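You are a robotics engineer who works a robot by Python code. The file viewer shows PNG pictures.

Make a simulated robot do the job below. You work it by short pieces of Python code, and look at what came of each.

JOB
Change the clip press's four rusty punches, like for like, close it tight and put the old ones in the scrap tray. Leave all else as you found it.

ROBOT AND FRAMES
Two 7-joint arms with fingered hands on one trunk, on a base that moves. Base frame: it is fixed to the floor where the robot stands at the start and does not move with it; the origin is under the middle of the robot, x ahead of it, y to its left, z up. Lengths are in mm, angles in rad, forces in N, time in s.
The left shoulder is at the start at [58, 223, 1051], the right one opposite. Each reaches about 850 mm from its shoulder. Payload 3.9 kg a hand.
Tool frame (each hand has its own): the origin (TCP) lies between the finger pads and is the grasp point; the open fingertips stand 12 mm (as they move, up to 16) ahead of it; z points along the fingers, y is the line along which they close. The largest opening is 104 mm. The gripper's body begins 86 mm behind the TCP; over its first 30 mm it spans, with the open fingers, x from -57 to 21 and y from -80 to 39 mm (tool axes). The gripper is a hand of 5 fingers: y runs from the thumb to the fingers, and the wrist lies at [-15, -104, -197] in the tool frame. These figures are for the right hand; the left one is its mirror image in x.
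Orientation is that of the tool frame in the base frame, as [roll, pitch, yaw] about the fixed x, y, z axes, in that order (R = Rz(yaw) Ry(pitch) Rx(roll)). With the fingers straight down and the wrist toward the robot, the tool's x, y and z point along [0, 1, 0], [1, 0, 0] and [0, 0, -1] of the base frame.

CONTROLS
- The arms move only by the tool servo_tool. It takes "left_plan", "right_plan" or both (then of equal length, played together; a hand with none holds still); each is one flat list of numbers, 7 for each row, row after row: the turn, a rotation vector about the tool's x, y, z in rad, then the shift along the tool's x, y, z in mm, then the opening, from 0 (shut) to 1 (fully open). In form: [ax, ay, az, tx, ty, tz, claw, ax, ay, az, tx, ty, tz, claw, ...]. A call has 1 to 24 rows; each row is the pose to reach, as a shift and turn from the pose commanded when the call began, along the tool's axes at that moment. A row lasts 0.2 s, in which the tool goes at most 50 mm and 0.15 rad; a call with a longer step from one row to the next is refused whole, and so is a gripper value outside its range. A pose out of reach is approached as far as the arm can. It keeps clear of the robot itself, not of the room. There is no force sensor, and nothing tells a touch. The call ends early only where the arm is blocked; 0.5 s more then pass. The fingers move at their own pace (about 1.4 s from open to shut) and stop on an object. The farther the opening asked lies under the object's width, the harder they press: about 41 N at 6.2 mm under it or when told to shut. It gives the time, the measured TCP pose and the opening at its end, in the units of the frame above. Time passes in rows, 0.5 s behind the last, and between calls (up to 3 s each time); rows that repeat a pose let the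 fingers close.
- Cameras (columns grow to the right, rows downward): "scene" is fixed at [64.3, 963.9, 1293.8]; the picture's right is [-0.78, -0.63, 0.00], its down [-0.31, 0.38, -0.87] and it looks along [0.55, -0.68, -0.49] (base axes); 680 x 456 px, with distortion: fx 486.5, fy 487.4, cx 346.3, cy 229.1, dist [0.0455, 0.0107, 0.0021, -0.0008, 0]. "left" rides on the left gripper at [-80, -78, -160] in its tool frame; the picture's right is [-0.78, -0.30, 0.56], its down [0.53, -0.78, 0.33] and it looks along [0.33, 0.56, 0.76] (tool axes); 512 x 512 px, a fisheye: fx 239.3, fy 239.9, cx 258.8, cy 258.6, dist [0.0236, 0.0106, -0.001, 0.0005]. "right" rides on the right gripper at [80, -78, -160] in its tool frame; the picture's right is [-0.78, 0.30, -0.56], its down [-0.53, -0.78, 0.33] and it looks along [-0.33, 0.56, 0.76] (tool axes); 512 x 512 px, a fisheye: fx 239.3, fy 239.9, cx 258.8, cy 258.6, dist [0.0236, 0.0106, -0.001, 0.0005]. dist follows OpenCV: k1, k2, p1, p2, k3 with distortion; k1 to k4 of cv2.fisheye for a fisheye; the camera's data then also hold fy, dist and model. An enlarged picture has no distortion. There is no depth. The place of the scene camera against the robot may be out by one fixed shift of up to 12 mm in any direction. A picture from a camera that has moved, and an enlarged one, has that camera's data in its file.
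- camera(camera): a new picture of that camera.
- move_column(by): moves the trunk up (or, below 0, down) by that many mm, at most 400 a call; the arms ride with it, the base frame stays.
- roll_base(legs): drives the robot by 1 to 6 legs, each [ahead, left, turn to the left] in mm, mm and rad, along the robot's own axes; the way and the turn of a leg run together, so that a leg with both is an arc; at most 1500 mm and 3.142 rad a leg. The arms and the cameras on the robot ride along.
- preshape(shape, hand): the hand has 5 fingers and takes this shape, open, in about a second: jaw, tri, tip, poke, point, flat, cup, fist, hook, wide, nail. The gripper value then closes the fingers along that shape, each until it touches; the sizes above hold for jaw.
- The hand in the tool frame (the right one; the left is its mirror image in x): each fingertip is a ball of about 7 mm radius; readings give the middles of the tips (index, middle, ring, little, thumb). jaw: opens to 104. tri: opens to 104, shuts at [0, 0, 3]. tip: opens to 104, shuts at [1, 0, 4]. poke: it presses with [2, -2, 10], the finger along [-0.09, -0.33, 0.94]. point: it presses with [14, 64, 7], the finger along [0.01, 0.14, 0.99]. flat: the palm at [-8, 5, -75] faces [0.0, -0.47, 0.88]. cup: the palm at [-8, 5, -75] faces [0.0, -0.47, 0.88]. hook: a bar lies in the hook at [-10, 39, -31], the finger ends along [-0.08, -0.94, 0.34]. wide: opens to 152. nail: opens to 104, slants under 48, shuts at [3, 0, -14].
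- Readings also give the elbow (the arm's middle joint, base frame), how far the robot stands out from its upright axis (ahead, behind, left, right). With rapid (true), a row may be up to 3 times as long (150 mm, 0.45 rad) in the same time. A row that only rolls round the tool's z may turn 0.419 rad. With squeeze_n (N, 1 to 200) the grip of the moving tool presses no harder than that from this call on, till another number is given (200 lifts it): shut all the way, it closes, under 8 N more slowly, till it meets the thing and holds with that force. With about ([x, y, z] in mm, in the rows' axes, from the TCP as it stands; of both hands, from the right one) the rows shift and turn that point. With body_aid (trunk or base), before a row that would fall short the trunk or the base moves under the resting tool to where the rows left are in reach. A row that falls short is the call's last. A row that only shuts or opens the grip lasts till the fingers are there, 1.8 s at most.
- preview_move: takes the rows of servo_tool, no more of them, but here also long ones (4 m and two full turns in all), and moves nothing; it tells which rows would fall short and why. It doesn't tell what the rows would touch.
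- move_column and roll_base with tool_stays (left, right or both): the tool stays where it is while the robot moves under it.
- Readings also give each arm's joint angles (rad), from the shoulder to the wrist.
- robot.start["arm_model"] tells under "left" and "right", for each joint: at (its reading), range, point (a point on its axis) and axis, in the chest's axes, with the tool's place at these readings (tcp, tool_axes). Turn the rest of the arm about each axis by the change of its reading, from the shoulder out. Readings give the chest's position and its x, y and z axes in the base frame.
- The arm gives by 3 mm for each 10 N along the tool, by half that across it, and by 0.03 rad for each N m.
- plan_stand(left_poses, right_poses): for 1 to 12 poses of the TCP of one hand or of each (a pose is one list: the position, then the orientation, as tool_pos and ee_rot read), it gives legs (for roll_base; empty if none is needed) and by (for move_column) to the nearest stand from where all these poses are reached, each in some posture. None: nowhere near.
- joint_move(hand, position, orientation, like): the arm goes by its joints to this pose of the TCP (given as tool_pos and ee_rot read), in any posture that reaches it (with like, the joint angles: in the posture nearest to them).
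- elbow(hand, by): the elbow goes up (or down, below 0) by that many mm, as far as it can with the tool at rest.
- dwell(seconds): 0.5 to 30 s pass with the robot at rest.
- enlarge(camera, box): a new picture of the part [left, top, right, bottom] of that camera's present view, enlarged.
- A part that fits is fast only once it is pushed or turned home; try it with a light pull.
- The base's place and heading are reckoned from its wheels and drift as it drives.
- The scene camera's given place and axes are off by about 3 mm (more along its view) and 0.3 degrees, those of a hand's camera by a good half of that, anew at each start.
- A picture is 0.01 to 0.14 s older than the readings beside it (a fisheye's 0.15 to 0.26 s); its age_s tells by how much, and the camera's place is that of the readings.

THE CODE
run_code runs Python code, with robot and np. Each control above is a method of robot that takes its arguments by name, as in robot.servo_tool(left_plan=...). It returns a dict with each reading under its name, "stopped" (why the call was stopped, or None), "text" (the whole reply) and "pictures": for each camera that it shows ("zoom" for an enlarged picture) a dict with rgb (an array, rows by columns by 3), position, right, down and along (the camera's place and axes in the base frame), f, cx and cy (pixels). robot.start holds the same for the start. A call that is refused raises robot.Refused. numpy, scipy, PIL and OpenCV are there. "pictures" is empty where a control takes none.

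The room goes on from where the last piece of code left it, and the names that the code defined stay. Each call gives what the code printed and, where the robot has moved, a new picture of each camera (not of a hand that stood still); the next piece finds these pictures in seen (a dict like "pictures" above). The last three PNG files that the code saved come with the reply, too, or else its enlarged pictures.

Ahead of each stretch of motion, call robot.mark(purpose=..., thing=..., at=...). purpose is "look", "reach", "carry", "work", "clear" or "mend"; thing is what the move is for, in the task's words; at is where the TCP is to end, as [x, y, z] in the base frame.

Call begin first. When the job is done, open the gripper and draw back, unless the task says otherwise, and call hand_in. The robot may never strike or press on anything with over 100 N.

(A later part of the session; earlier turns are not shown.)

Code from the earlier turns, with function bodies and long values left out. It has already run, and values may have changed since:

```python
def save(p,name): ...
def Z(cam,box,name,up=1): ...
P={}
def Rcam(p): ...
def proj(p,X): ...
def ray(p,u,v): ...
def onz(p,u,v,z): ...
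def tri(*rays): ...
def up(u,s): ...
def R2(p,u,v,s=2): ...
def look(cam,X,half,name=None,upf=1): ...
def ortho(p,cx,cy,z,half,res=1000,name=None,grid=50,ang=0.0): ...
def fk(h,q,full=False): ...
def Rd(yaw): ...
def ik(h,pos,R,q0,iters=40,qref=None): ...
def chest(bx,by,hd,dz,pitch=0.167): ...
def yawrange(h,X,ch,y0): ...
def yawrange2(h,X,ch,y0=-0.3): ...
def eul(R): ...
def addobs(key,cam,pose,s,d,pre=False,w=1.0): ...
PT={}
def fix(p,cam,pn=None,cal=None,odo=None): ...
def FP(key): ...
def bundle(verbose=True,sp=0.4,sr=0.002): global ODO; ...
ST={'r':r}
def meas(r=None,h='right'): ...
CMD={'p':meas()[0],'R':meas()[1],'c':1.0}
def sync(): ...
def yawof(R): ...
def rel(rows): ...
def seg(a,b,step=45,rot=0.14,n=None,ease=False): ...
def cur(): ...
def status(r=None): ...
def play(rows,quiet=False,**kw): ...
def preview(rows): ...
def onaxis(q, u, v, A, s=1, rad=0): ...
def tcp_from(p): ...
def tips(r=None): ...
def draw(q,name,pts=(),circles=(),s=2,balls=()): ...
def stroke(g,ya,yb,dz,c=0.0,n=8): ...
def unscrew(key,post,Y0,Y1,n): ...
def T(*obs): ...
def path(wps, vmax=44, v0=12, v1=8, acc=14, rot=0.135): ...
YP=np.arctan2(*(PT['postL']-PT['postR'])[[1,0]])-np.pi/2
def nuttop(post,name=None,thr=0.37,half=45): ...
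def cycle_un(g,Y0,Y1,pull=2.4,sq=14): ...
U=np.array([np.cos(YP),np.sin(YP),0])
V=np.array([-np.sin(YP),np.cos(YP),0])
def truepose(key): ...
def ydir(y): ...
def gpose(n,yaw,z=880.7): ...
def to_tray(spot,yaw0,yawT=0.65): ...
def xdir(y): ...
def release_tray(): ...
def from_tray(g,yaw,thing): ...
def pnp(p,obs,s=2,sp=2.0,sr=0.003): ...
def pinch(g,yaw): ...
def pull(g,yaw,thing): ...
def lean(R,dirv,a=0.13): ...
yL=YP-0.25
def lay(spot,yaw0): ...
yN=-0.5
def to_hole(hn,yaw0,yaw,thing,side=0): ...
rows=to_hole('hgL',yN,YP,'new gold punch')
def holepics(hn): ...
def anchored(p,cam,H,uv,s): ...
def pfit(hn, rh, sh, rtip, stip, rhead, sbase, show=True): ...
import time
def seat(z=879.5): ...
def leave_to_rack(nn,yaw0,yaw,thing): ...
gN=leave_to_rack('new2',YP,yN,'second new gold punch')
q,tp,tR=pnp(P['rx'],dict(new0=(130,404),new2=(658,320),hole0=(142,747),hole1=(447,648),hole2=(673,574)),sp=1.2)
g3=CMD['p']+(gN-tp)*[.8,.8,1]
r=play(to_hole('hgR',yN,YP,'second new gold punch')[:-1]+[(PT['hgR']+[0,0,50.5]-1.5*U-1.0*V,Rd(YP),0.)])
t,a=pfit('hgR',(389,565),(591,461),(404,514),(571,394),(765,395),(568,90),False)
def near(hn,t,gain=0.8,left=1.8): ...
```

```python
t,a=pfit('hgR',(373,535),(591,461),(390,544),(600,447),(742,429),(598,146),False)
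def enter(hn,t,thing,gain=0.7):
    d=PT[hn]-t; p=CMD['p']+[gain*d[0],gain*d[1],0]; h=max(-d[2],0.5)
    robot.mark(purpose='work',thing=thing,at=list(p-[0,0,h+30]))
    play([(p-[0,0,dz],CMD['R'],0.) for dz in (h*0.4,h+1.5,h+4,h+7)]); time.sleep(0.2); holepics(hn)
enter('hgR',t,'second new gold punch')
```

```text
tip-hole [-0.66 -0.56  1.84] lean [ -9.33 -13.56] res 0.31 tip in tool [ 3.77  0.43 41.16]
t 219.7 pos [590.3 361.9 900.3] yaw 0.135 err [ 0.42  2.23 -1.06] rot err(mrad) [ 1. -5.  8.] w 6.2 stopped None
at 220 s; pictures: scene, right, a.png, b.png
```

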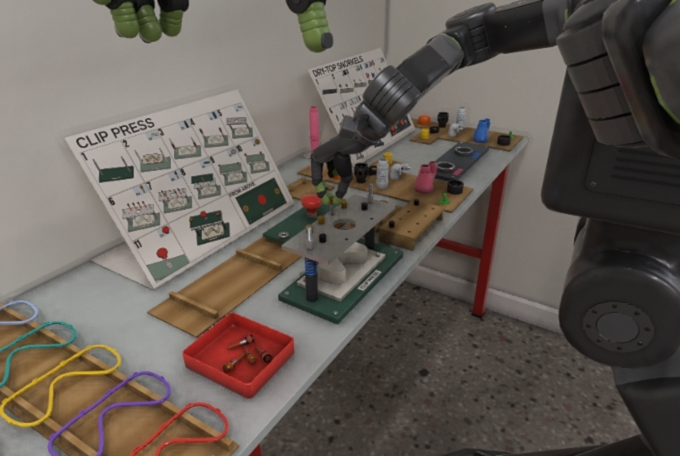

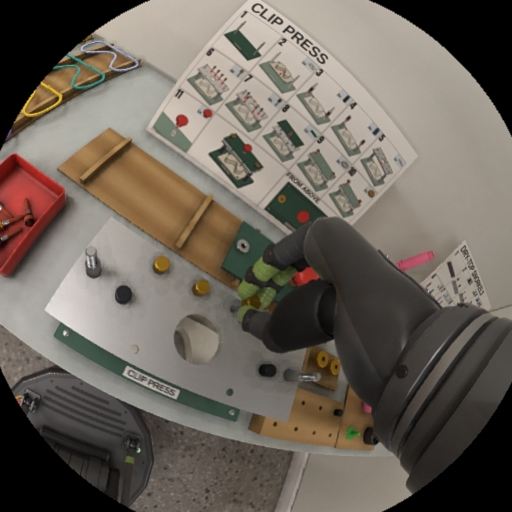

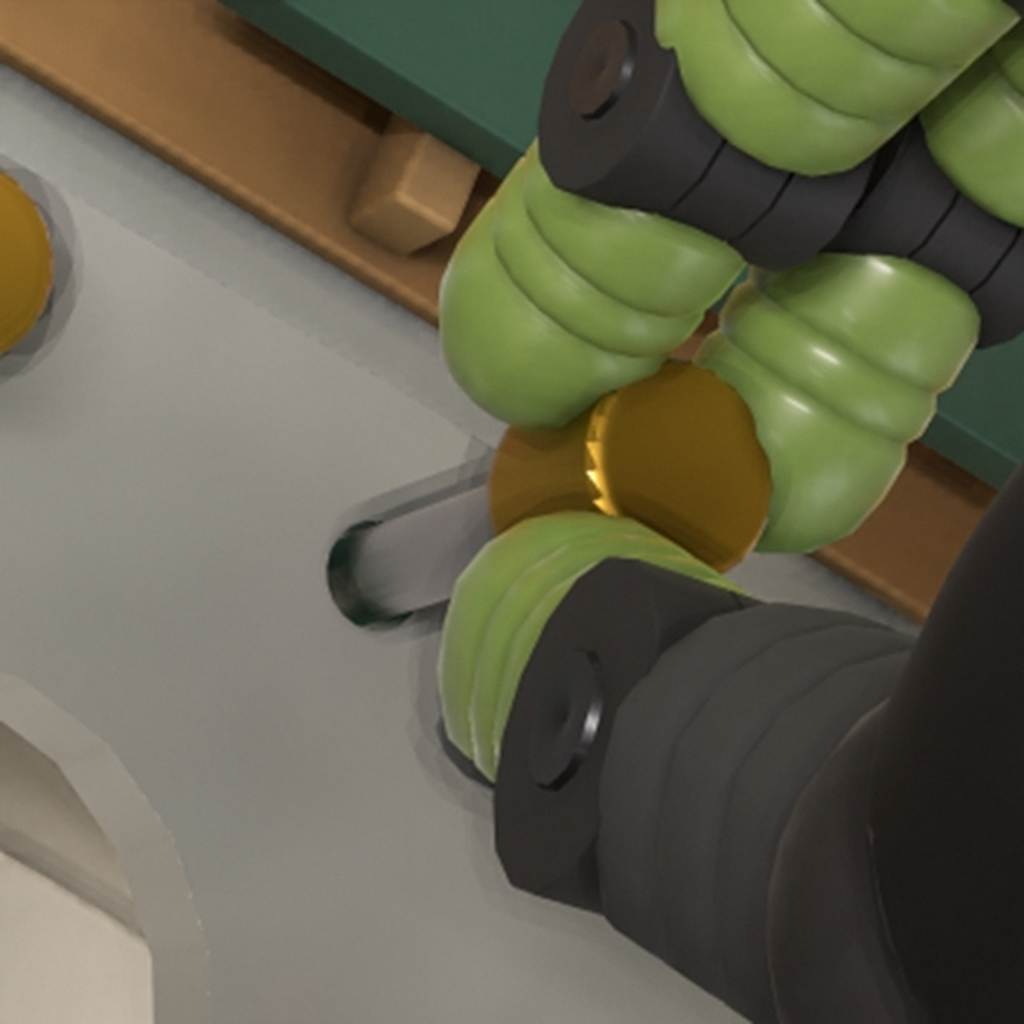

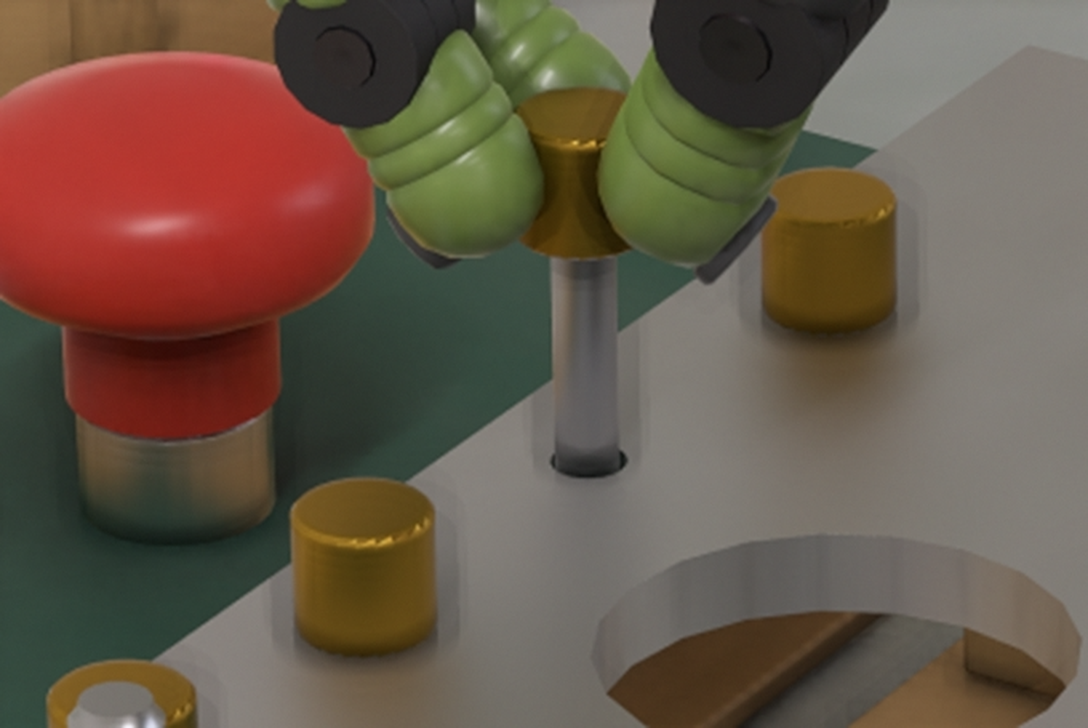

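```python
seat(878.8)
yK=-0.38
gN=leave_to_rack('new0',YP,yK,'new black punch'); print(ST['r']['right_joint angles'])
```

```text
t 221.0 pos [590.7 358.8 878.1] yaw 0.131 err [ 0.82 -0.87 -0.7 ] rot err(mrad) [ 2. -5.  4.] w 6.5 stopped None
t 225.1 pos [562.6 203.1 815.8] yaw -0.375 err [ 1.93 -0.29 -0.24] rot err(mrad) [ 4. -4.  5.] w 29.4 stopped None
[1.089, 0.908, -1.812, 2.115, -2.789, 1.501, -1.072]
at 225 s; pictures: scene, right
```

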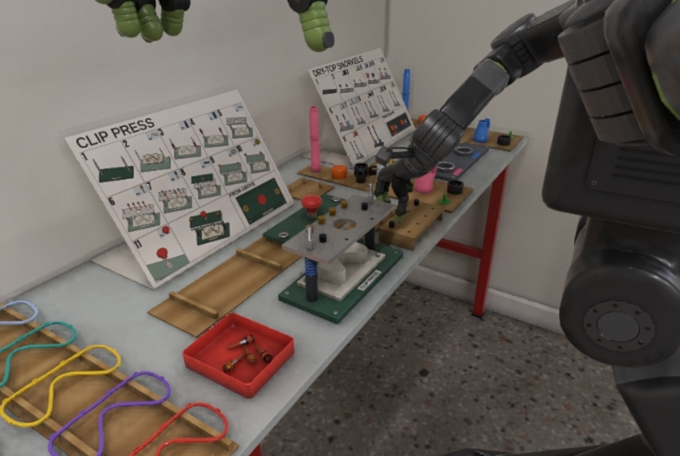

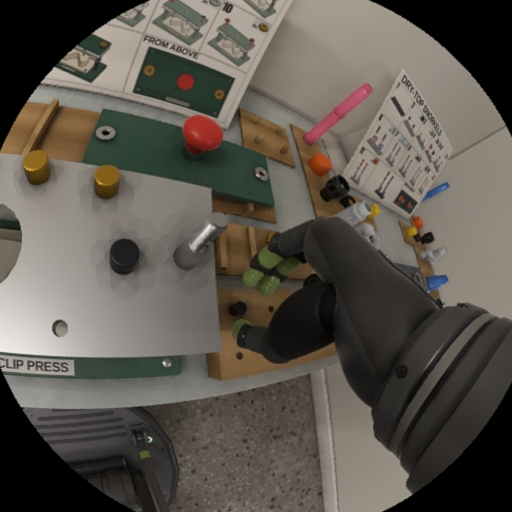

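```python
P['rx']=look('right',PT['new0']+V*15-U*15,70,'a.png',2); P['sx']=look('scene',PT['hgR']+[0,0,8]+V*15,50,'b.png',1.6); print(tcp_from(P['rx'])[0]-CMD['p'])
```

```text
[-0.1  -2.46 -0.04]
at 225 s; pictures: a.png, b.png
```

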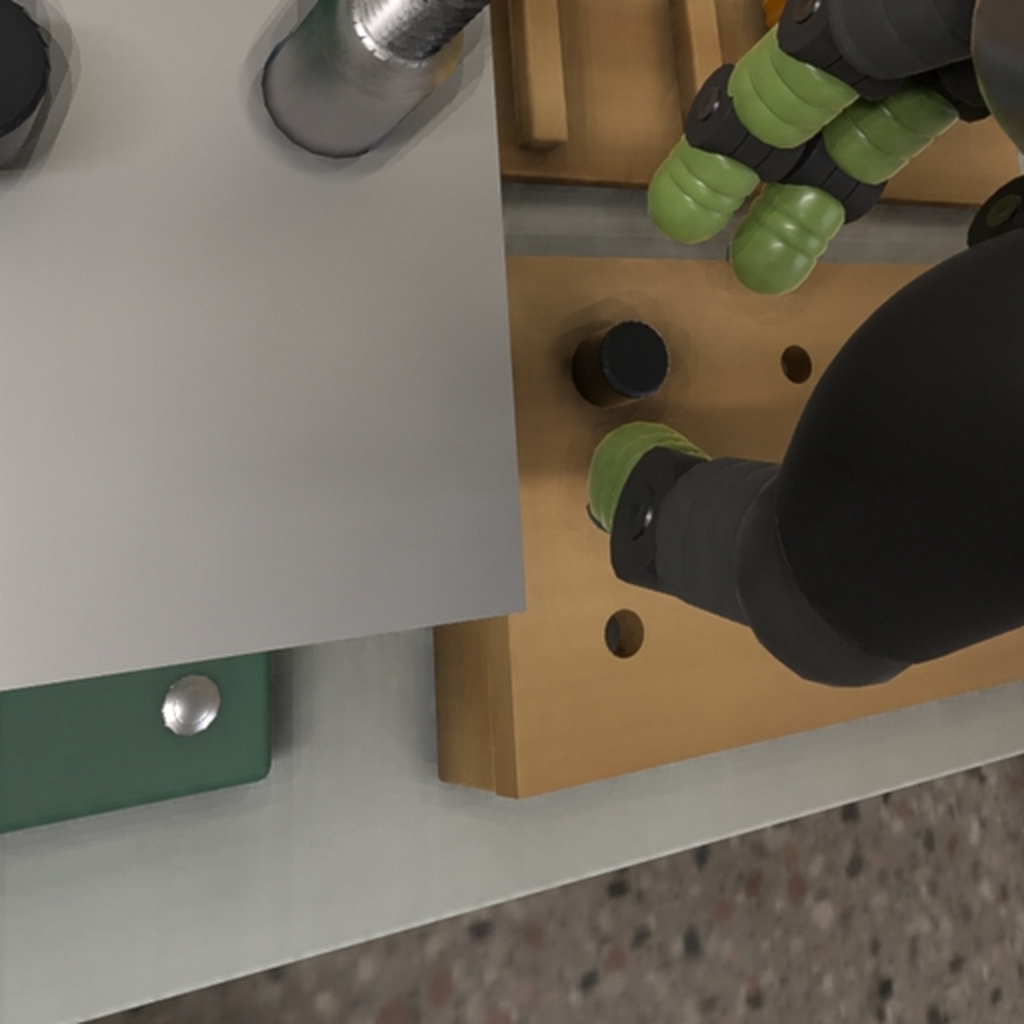

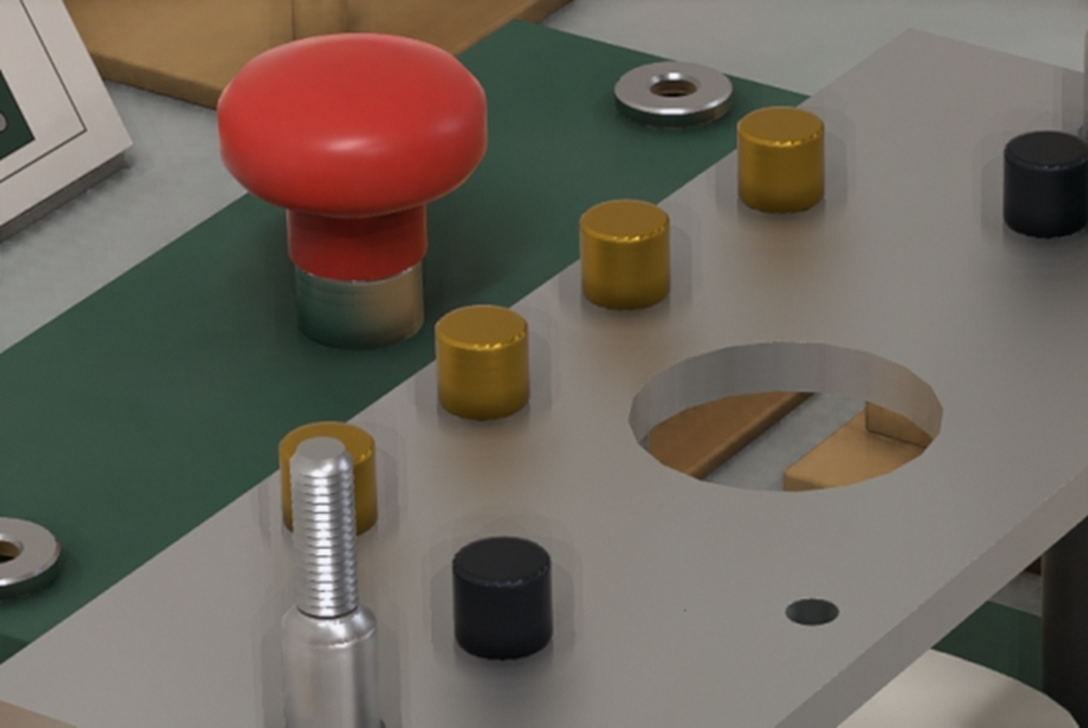

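```python
for i in range(4): PT['rh%d'%i]=np.r_[PT['new%d'%i][:2],782.6]
q,tp,tR=pnp(P['rx'],dict(new0=(635,359),hole0=(624,634),rh1=(796,364),screwFR=(191,705)),sp=1.5)
g2=gN-0.8*(tp-CMD['p'])
r=play([(g2+[0,0,11],Rd(yK),.26),(g2+[0,0,4],Rd(yK),.25),(g2+[0,0,1.5],Rd(yK),.25)])
time.sleep(0.6); P['rx']=look('right',PT['new0']-U*15,60,'a.png',2)
```

```text
pnp rms 0.3233502351747614 true-cmd [ 1.58 -1.09  0.47] rot [ 4.71 -2.29  5.3 ]
t 226.0 pos [560.8 204.3 796.2] yaw -0.375 err [ 1.4   0.03 -0.96] rot err(mrad) [ 4. -4.  5.] w 23.9 stopped None
at 226 s; pictures: scene, right, a.png
```

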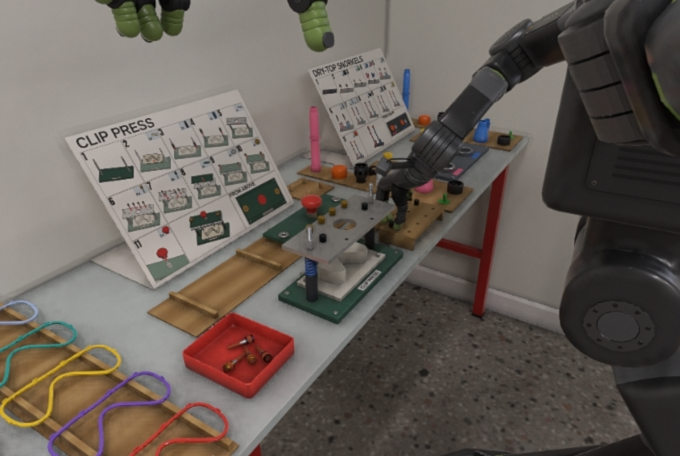

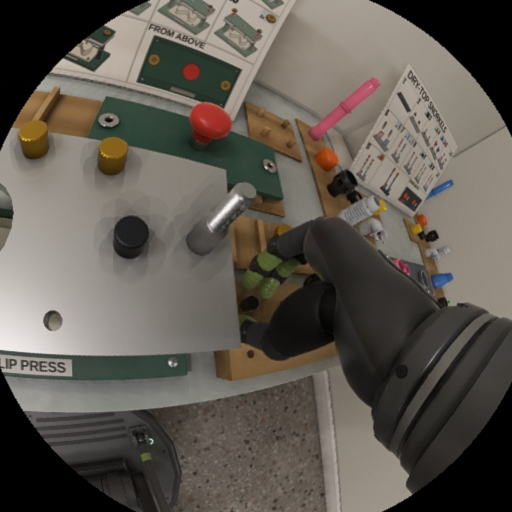

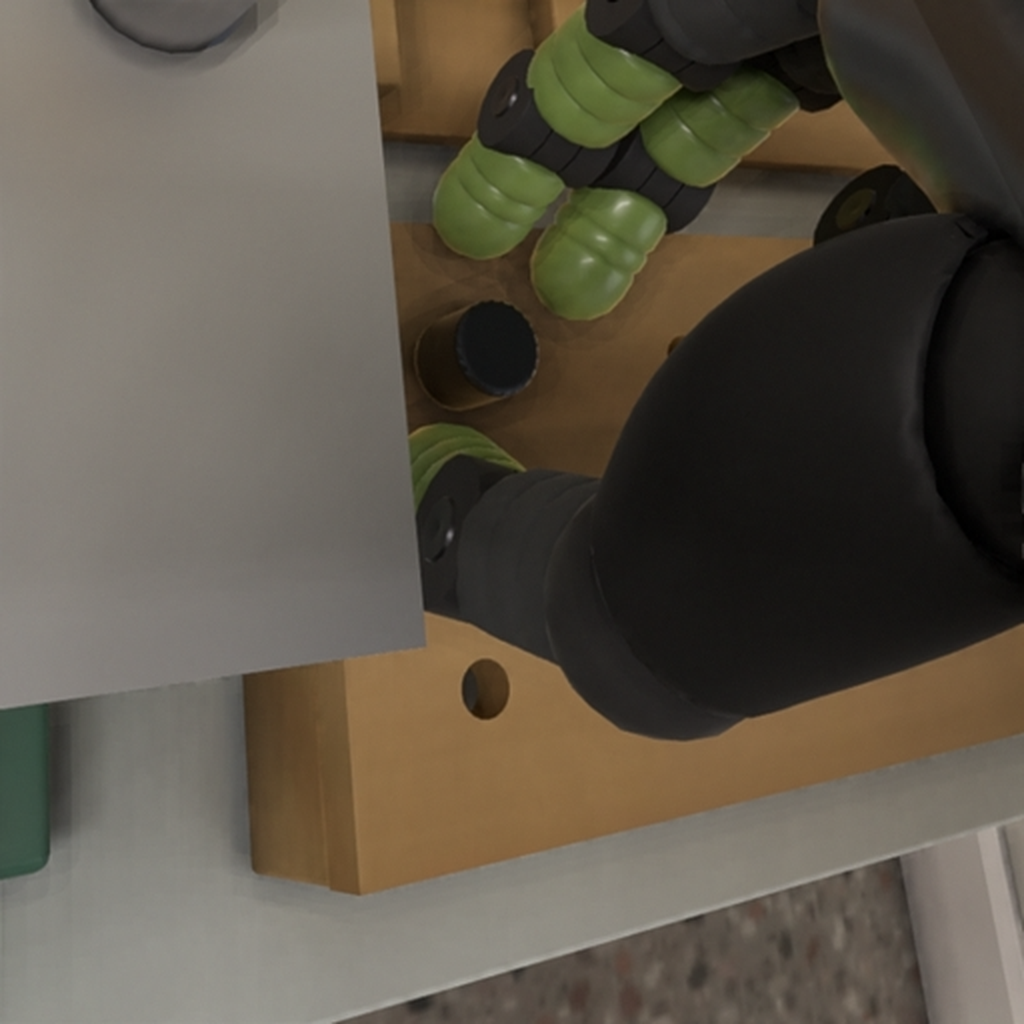

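```python
def intool(p,u,v,zt,s=2):
    tp,R=tcp_from(p); o,d=ray(fix(p,'right'),up(u,s),up(v,s)); o=R.T@(o-tp); d=R.T@d; return o+d*(zt-o[2])/d[2]
X=intool(P['rx'],497,349,2.6); print(X)
g3=CMD['p']+CMD['R']@np.array([0.8*X[0],0.8*(X[1]-1.5),1.2])
r=play([(g3,Rd(yK),.25),(g3,Rd(yK),0.)],squeeze_n=10); print(r['right_fingertips'])
t=np.array(r['right_fingertips']); assert abs(t[0,1]-t[1,1])<5 and t[4,1]<-7
rows=to_hole('hfL',yK,yL,'new black punch')
dlt=-1.5*ydir(yL)-1.5*V; rows=[(x[0]+dlt*(i>=len(rows)-4),x[1],x[2]) for i,x in enumerate(rows)]
print(np.array([x[0] for x in rows]).round())
r=play(rows); print(r['right_fingertips'])
```

```text
[0.75 0.22 2.6 ]
t 228.3 pos [560.  205.1 795.2] yaw -0.377 err [ 1.33 -0.11 -0.76] rot err(mrad) [ 4. -6.  3.] w 4.0 stopped None
[[9.2, 8.3, 3.0], [-8.3, 11.7, 4.2], [-24.9, -6.0, -64.9], [-36.2, -6.9, -70.1], [0.9, -7.0, 2.8]]
Traceback (most recent call last):
  File "code84", line 6, in <module>
    t=np.array(r['right_fingertips']); assert abs(t[0,1]-t[1,1])<5 and t[4,1]<-7
                                              ^^^^^^^^^^^^^^^^^^^^^^^^^^^^^^^^^^
AssertionError
at 228 s; pictures: scene, right
```

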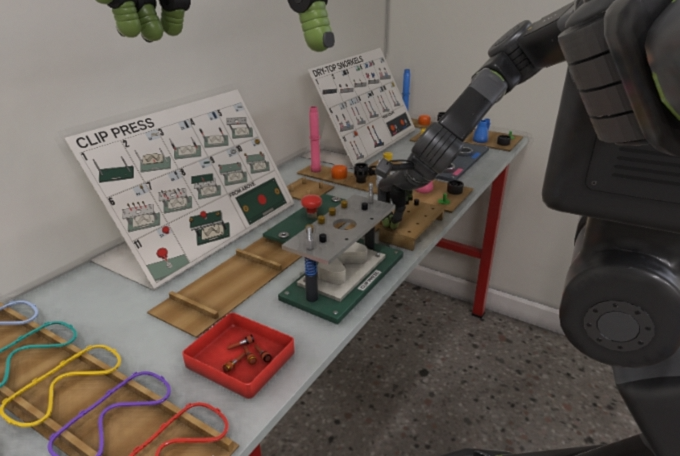

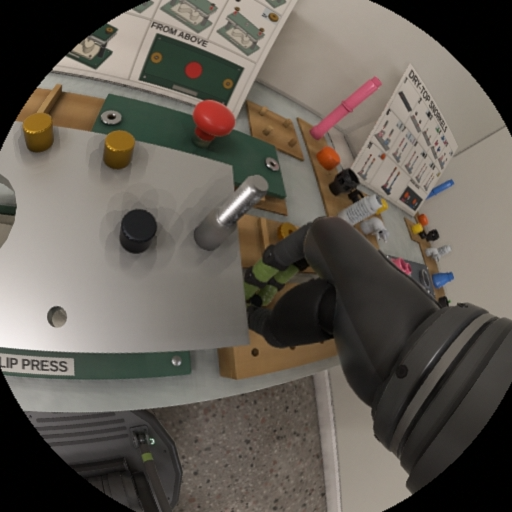

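```python
holepics('hfL')
```

```text
Traceback (most recent call last):
  File "code85", line 1, in <module>
    holepics('hfL')
    ~~~~~~~~^^^^^^^
  File "code70", line 2, in holepics
    H=PT[hn]; P['rx']=look('right',H+[0,0,18],30,'a.png',2); P['sx']=look('scene',H+[0,0,22],32,'b.png',1.6)
                      ~~~~^^^^^^^^^^^^^^^^^^^^^^^^^^^^^^^^^
  File "code6", line 8, in look
    p=robot.enlarge(camera=cam,box=box)['pictures']['zoom']
      ~~~~~~~~~~~~~^^^^^^^^^^^^^^^^^^^^
Refused: -91 is not a number from 0 to 512
at 228 s; pictures: none, as the robot has not moved
```

```python
P['rx']=look('right',PT['new0'],35,'a.png',2); P['sx']=look('scene',PT['new0'],35,'b.png',1.6)
```

```text
at 228 s; pictures: a.png, b.png
```

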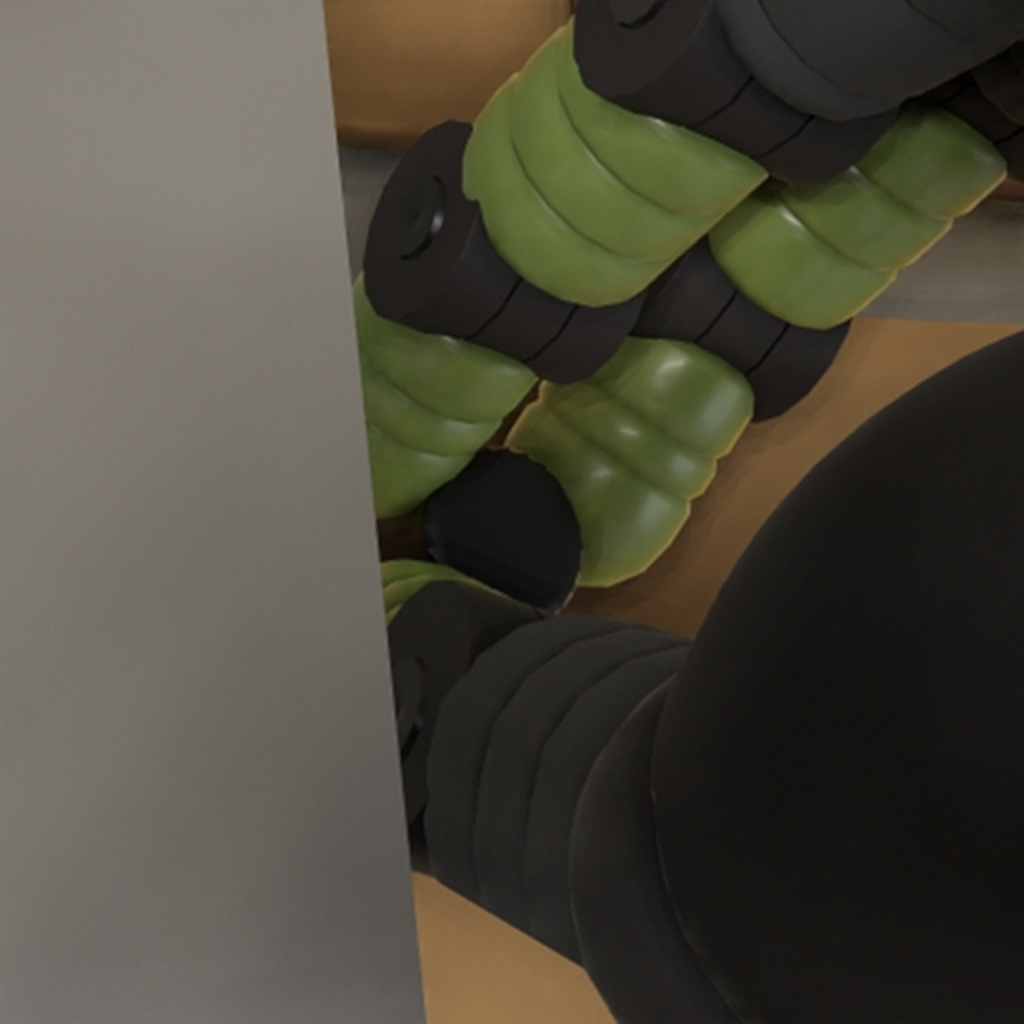

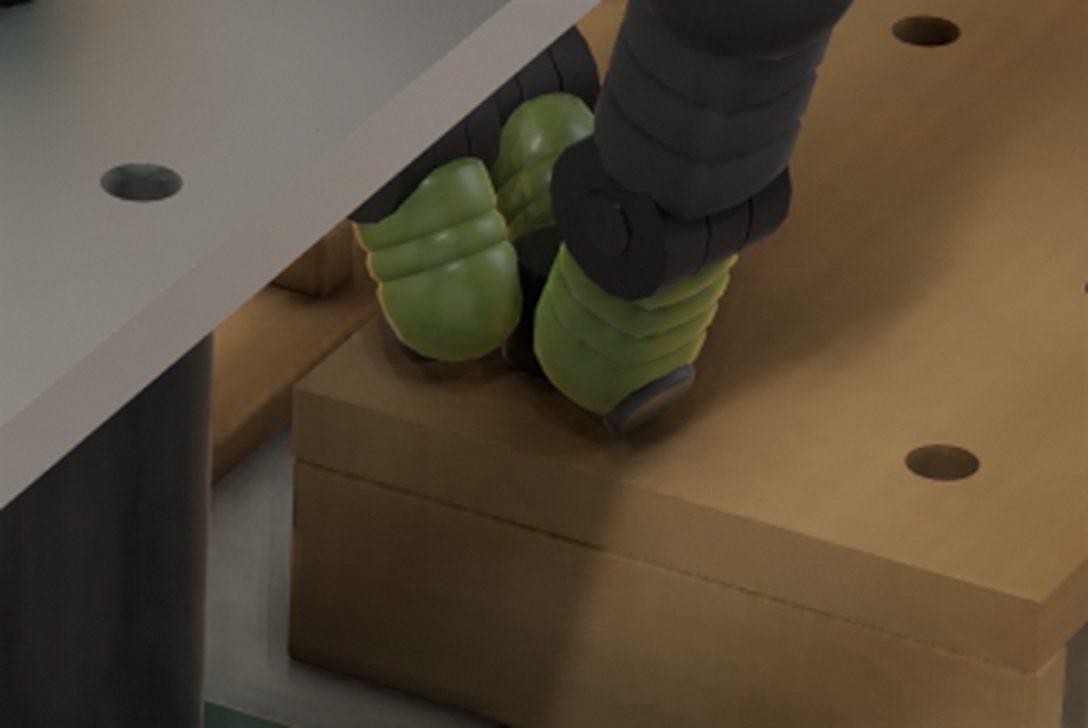

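```python
rows=to_hole('hfL',yK,yL,'new black punch')
dlt=-2.0*ydir(yL)-0.5*V; rows=[(x[0]+dlt*(i>=len(rows)-4),x[1],x[2]) for i,x in enumerate(rows)]
print(np.array([x[0] for x in rows]).round())
r=play(rows); print(r['right_fingertips']); time.sleep(1.0); holepics('hfL')
```

```text
[[559. 205. 799.]
 [559. 205. 805.]
 [559. 205. 816.]
 [559. 205. 832.]
 [559. 206. 856.]
 [559. 209. 892.]
 [554. 219. 931.]
 [539. 241. 961.]
 [528. 278. 965.]
 [521. 318. 964.]
 [516. 358. 963.]
 [510. 398. 961.]
 [510. 416. 940.]
 [510. 417. 922.]
 [510. 417. 918.]]
t 232.5 pos [509.3 418.4 916.4] yaw -0.120 err [-0.92  1.74 -1.3 ] rot err(mrad) [ 2. -2.  3.] w 3.8 stopped None
[[8.0, 7.1, 2.8], [-8.3, 11.7, 4.2], [-24.9, -4.0, -64.6], [-36.1, -6.4, -71.5], [0.6, -9.0, 2.9]]
at 233 s; pictures: scene, right, a.png, b.png
```

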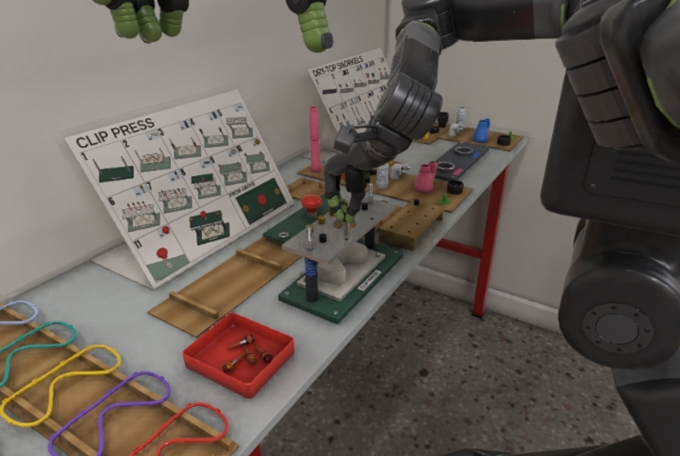

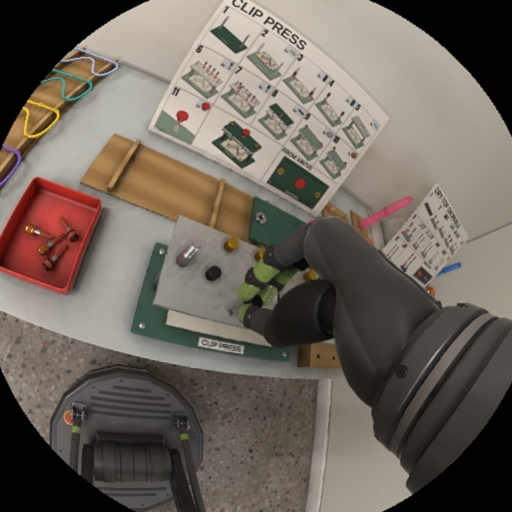

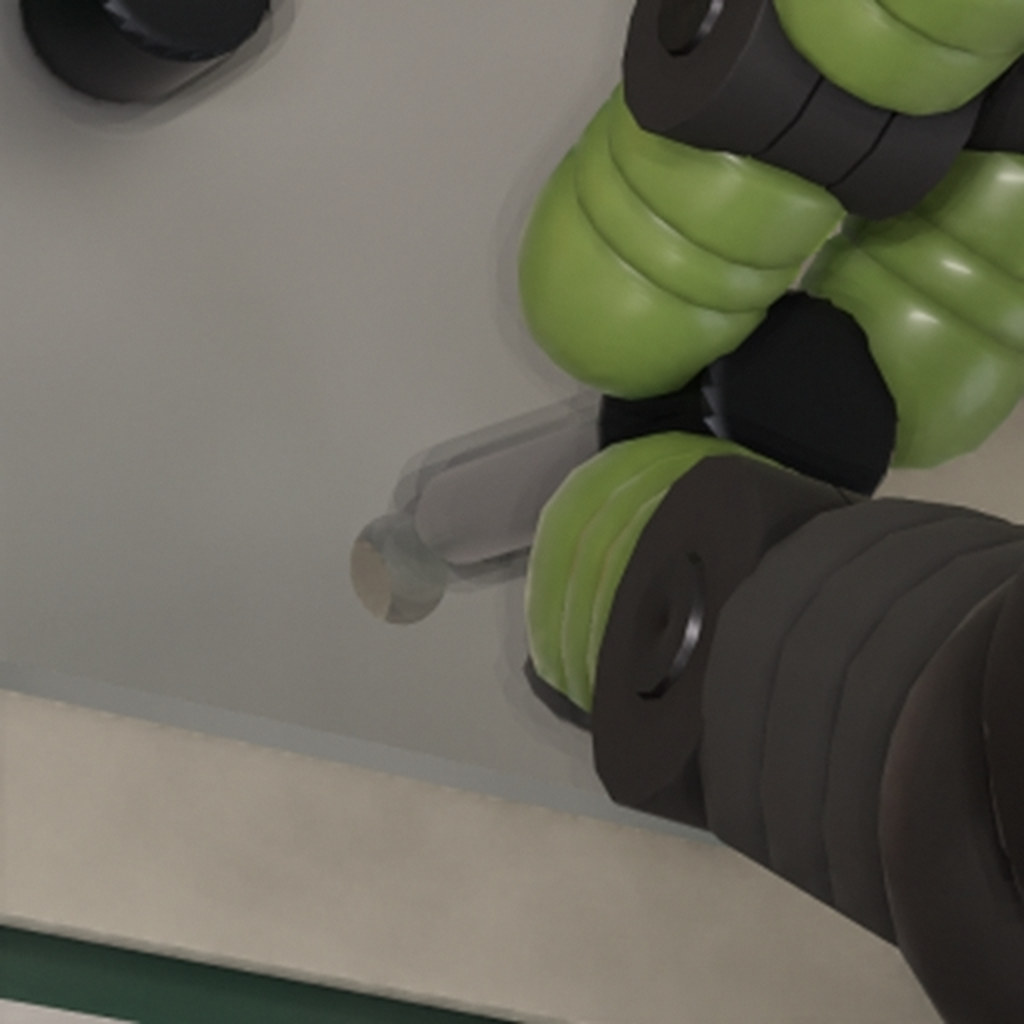

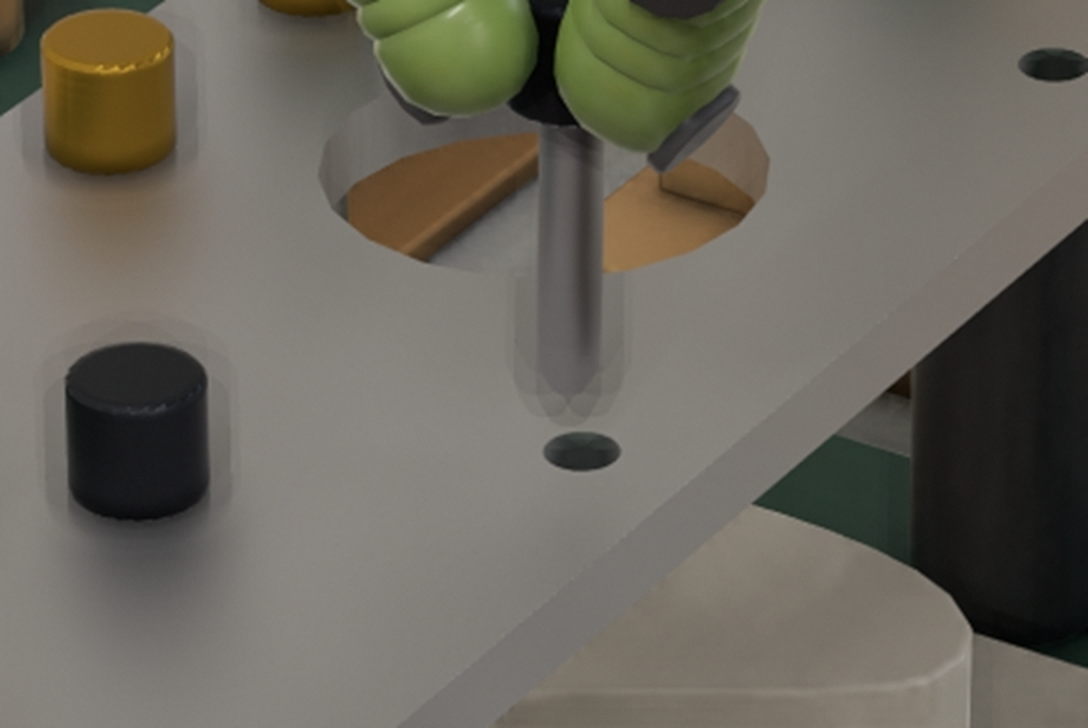

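```python
t,a=pfit('hfL',(398,569),(582,451),(440,520),(569,387),(800,404),(572,94),False)
near('hfL',t,0.7)
```

```text
tip-hole [1.32 0.83 6.86] lean [-11.8   -4.97] res 0.37 tip in tool [ 1.47  3.08 43.7 ]
t 233.4 pos [509.7 418.5 912. ] yaw -0.122 err [ 0.41  2.42 -0.64] rot err(mrad) [ 2. -2.  1.] w 3.8 stopped None
at 233 s; pictures: scene, right, a.png, b.png
```

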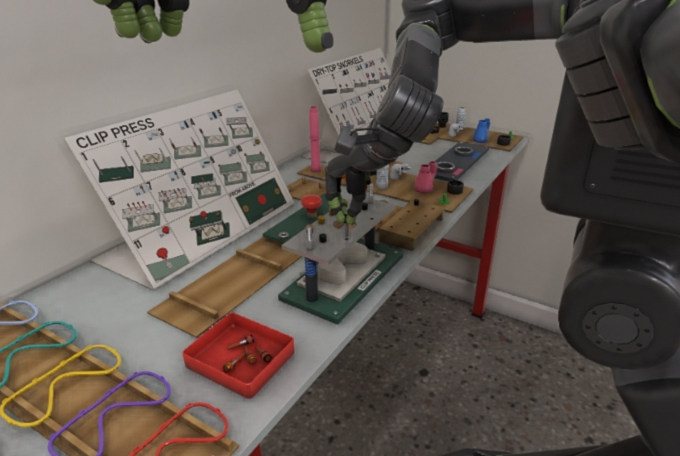

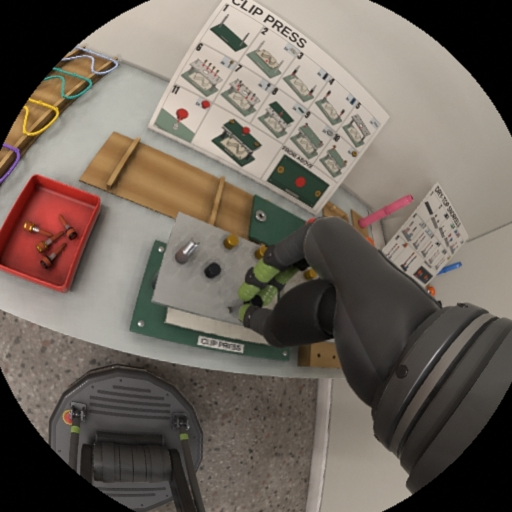

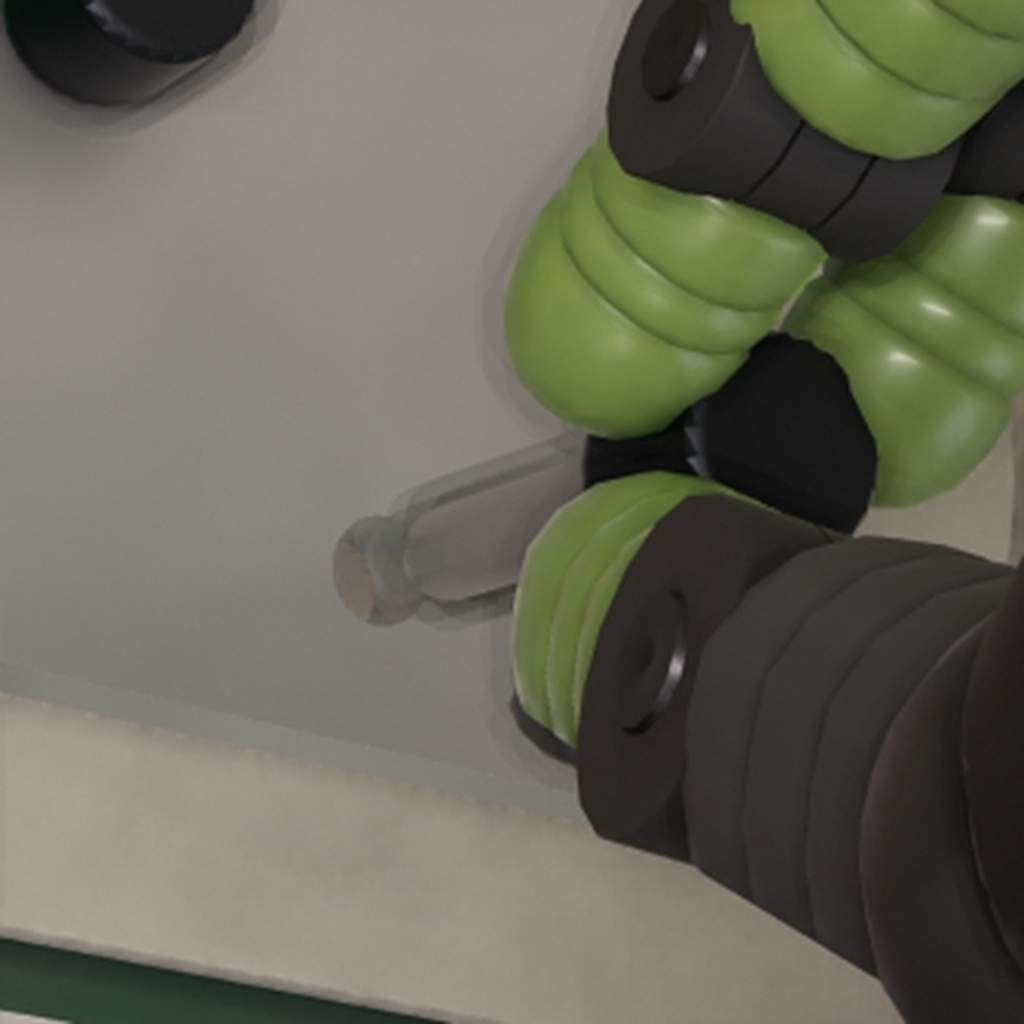

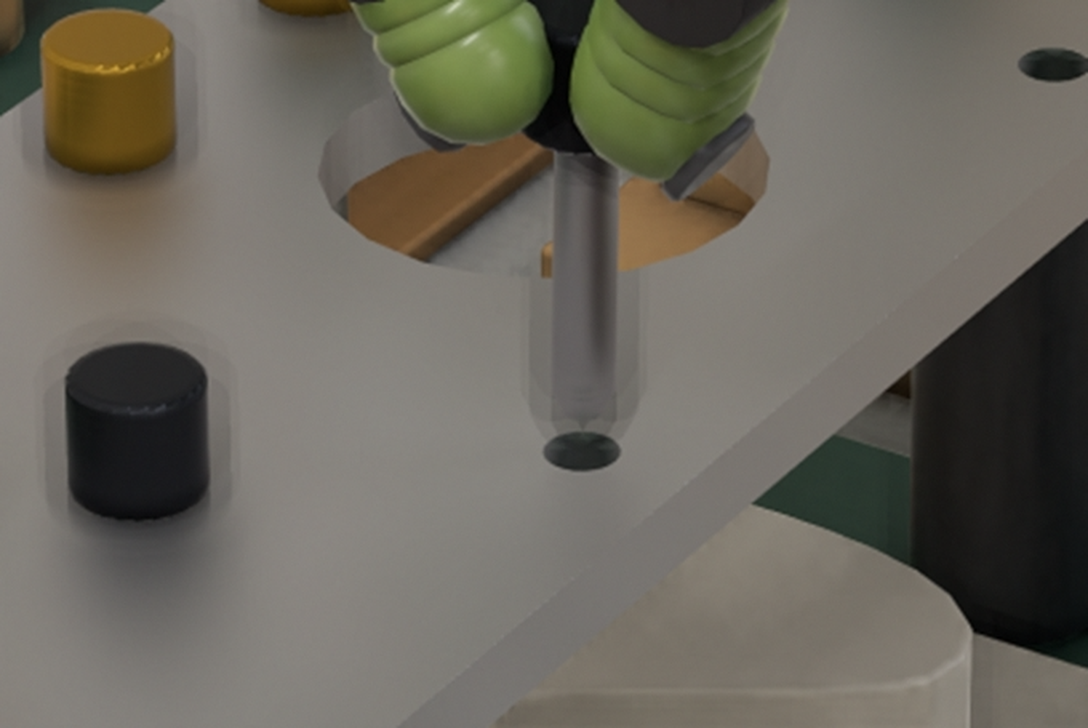

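```python
t,a=pfit('hfL',(380,570),(582,451),(426,559),(584,414),(781,443),(587,121),False)
enter('hfL',t,'new black punch',0.8)
```

```text
tip-hole [ 0.71 -1.28  3.37] lean [-13.72  -7.75] res 0.22 tip in tool [-0.01  3.58 42.14]
t 234.5 pos [508.5 418.7 899.7] yaw -0.120 err [-0.23  1.59 -2.57] rot err(mrad) [ 2. -2.  3.] w 3.0 stopped None
at 235 s; pictures: scene, right, a.png, b.png
```

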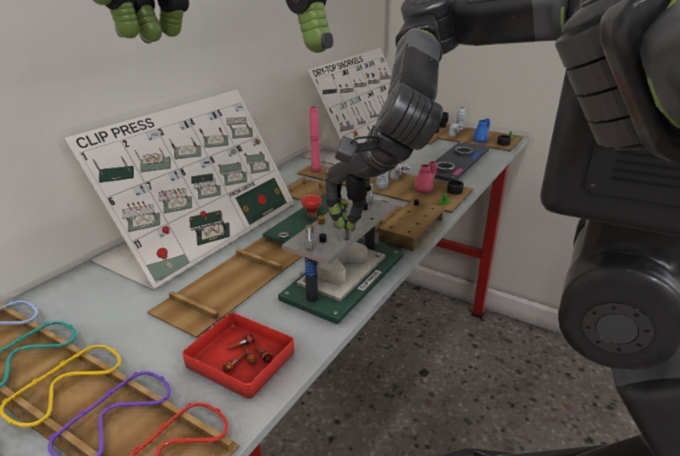

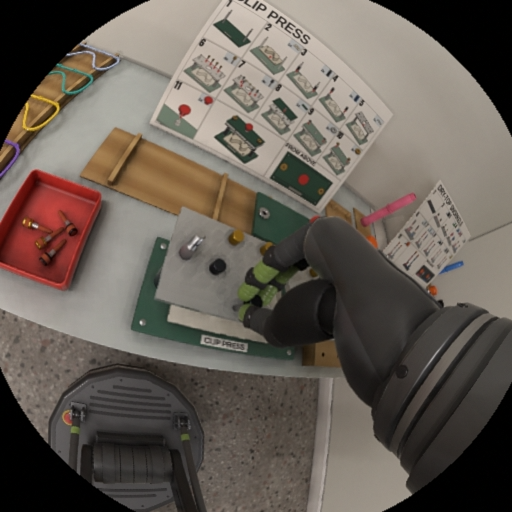

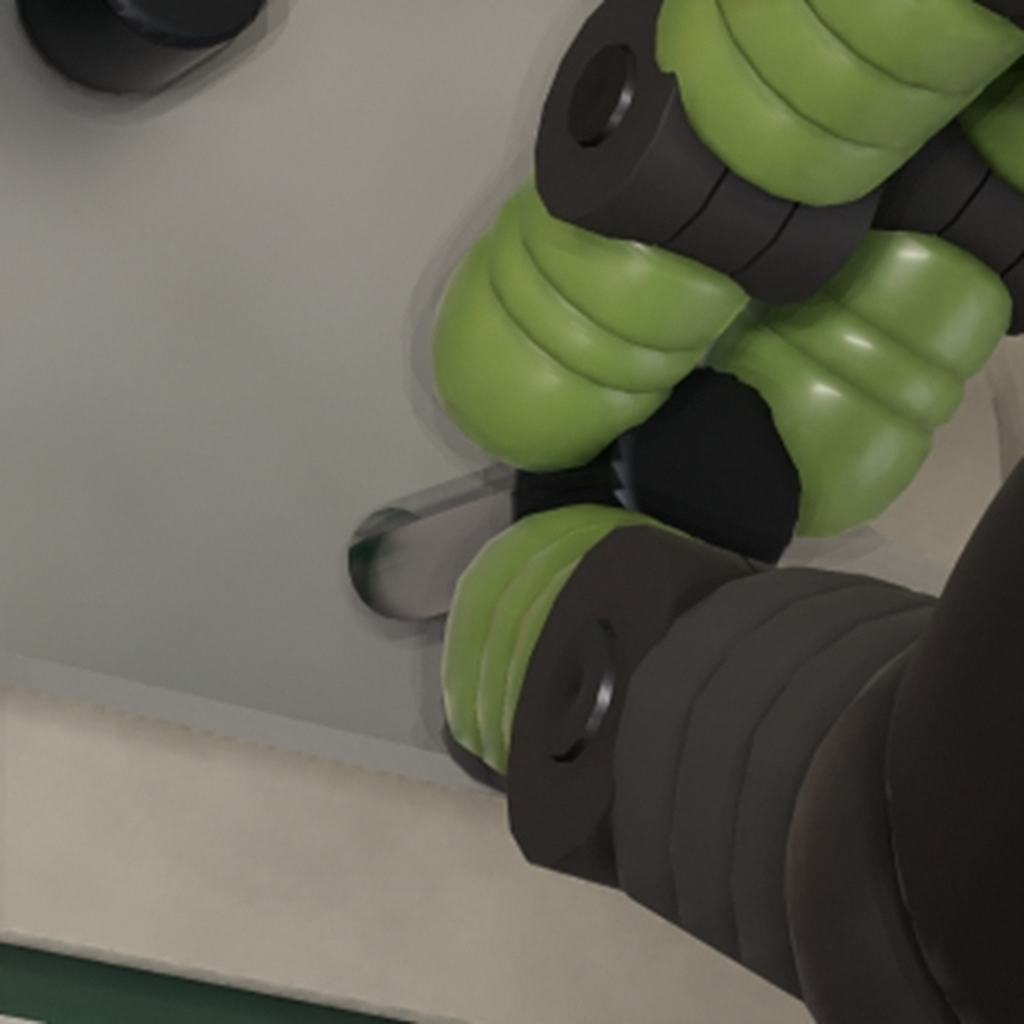

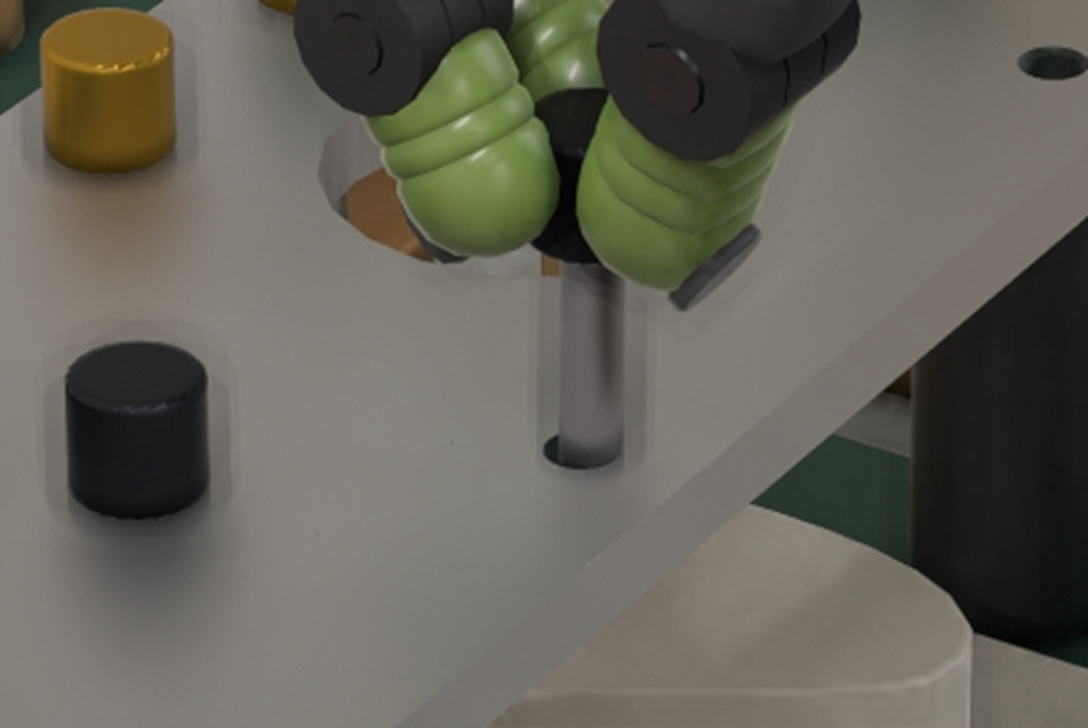

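```python
def seat(z=879.5,d=(0,0)):
    p=CMD['p']+[d[0],d[1],0]; zs=[zz for zz in (p[2]-7,p[2]-15) if zz>z+5]+[z+3,z]
    return play([(np.array([p[0],p[1],zz]),CMD['R'],0.) for zz in zs])
seat(879.3,(0.6,0.5))
gN=leave_to_rack('new3',yL,yN,'second new black punch'); print(ST['r']['right_joint angles'])
time.sleep(1.5)
P['rx']=look('right',PT['new3']+V*30-U*15,70,'a.png',2); P['sx']=look('scene',PT['hfL']+[0,0,8],50,'b.png',1.6); print(tcp_from(P['rx'])[0]-CMD['p'])
```

```text
t 235.8 pos [508.5 419.1 878.1] yaw -0.120 err [-0.83  1.49 -1.2 ] rot err(mrad) [ 2. -2.  3.] w 3.0 stopped None
t 241.6 pos [576.3  77.6 815.8] yaw -0.494 err [-0.32 -1.34  0.18] rot err(mrad) [ 5. -6.  6.] w 30.0 stopped None
[1.381, 1.187, -2.157, 2.093, -2.772, 1.218, -1.023]
[ 0.85 -0.74 -0.05]
at 242 s; pictures: scene, right, a.png, b.png
```

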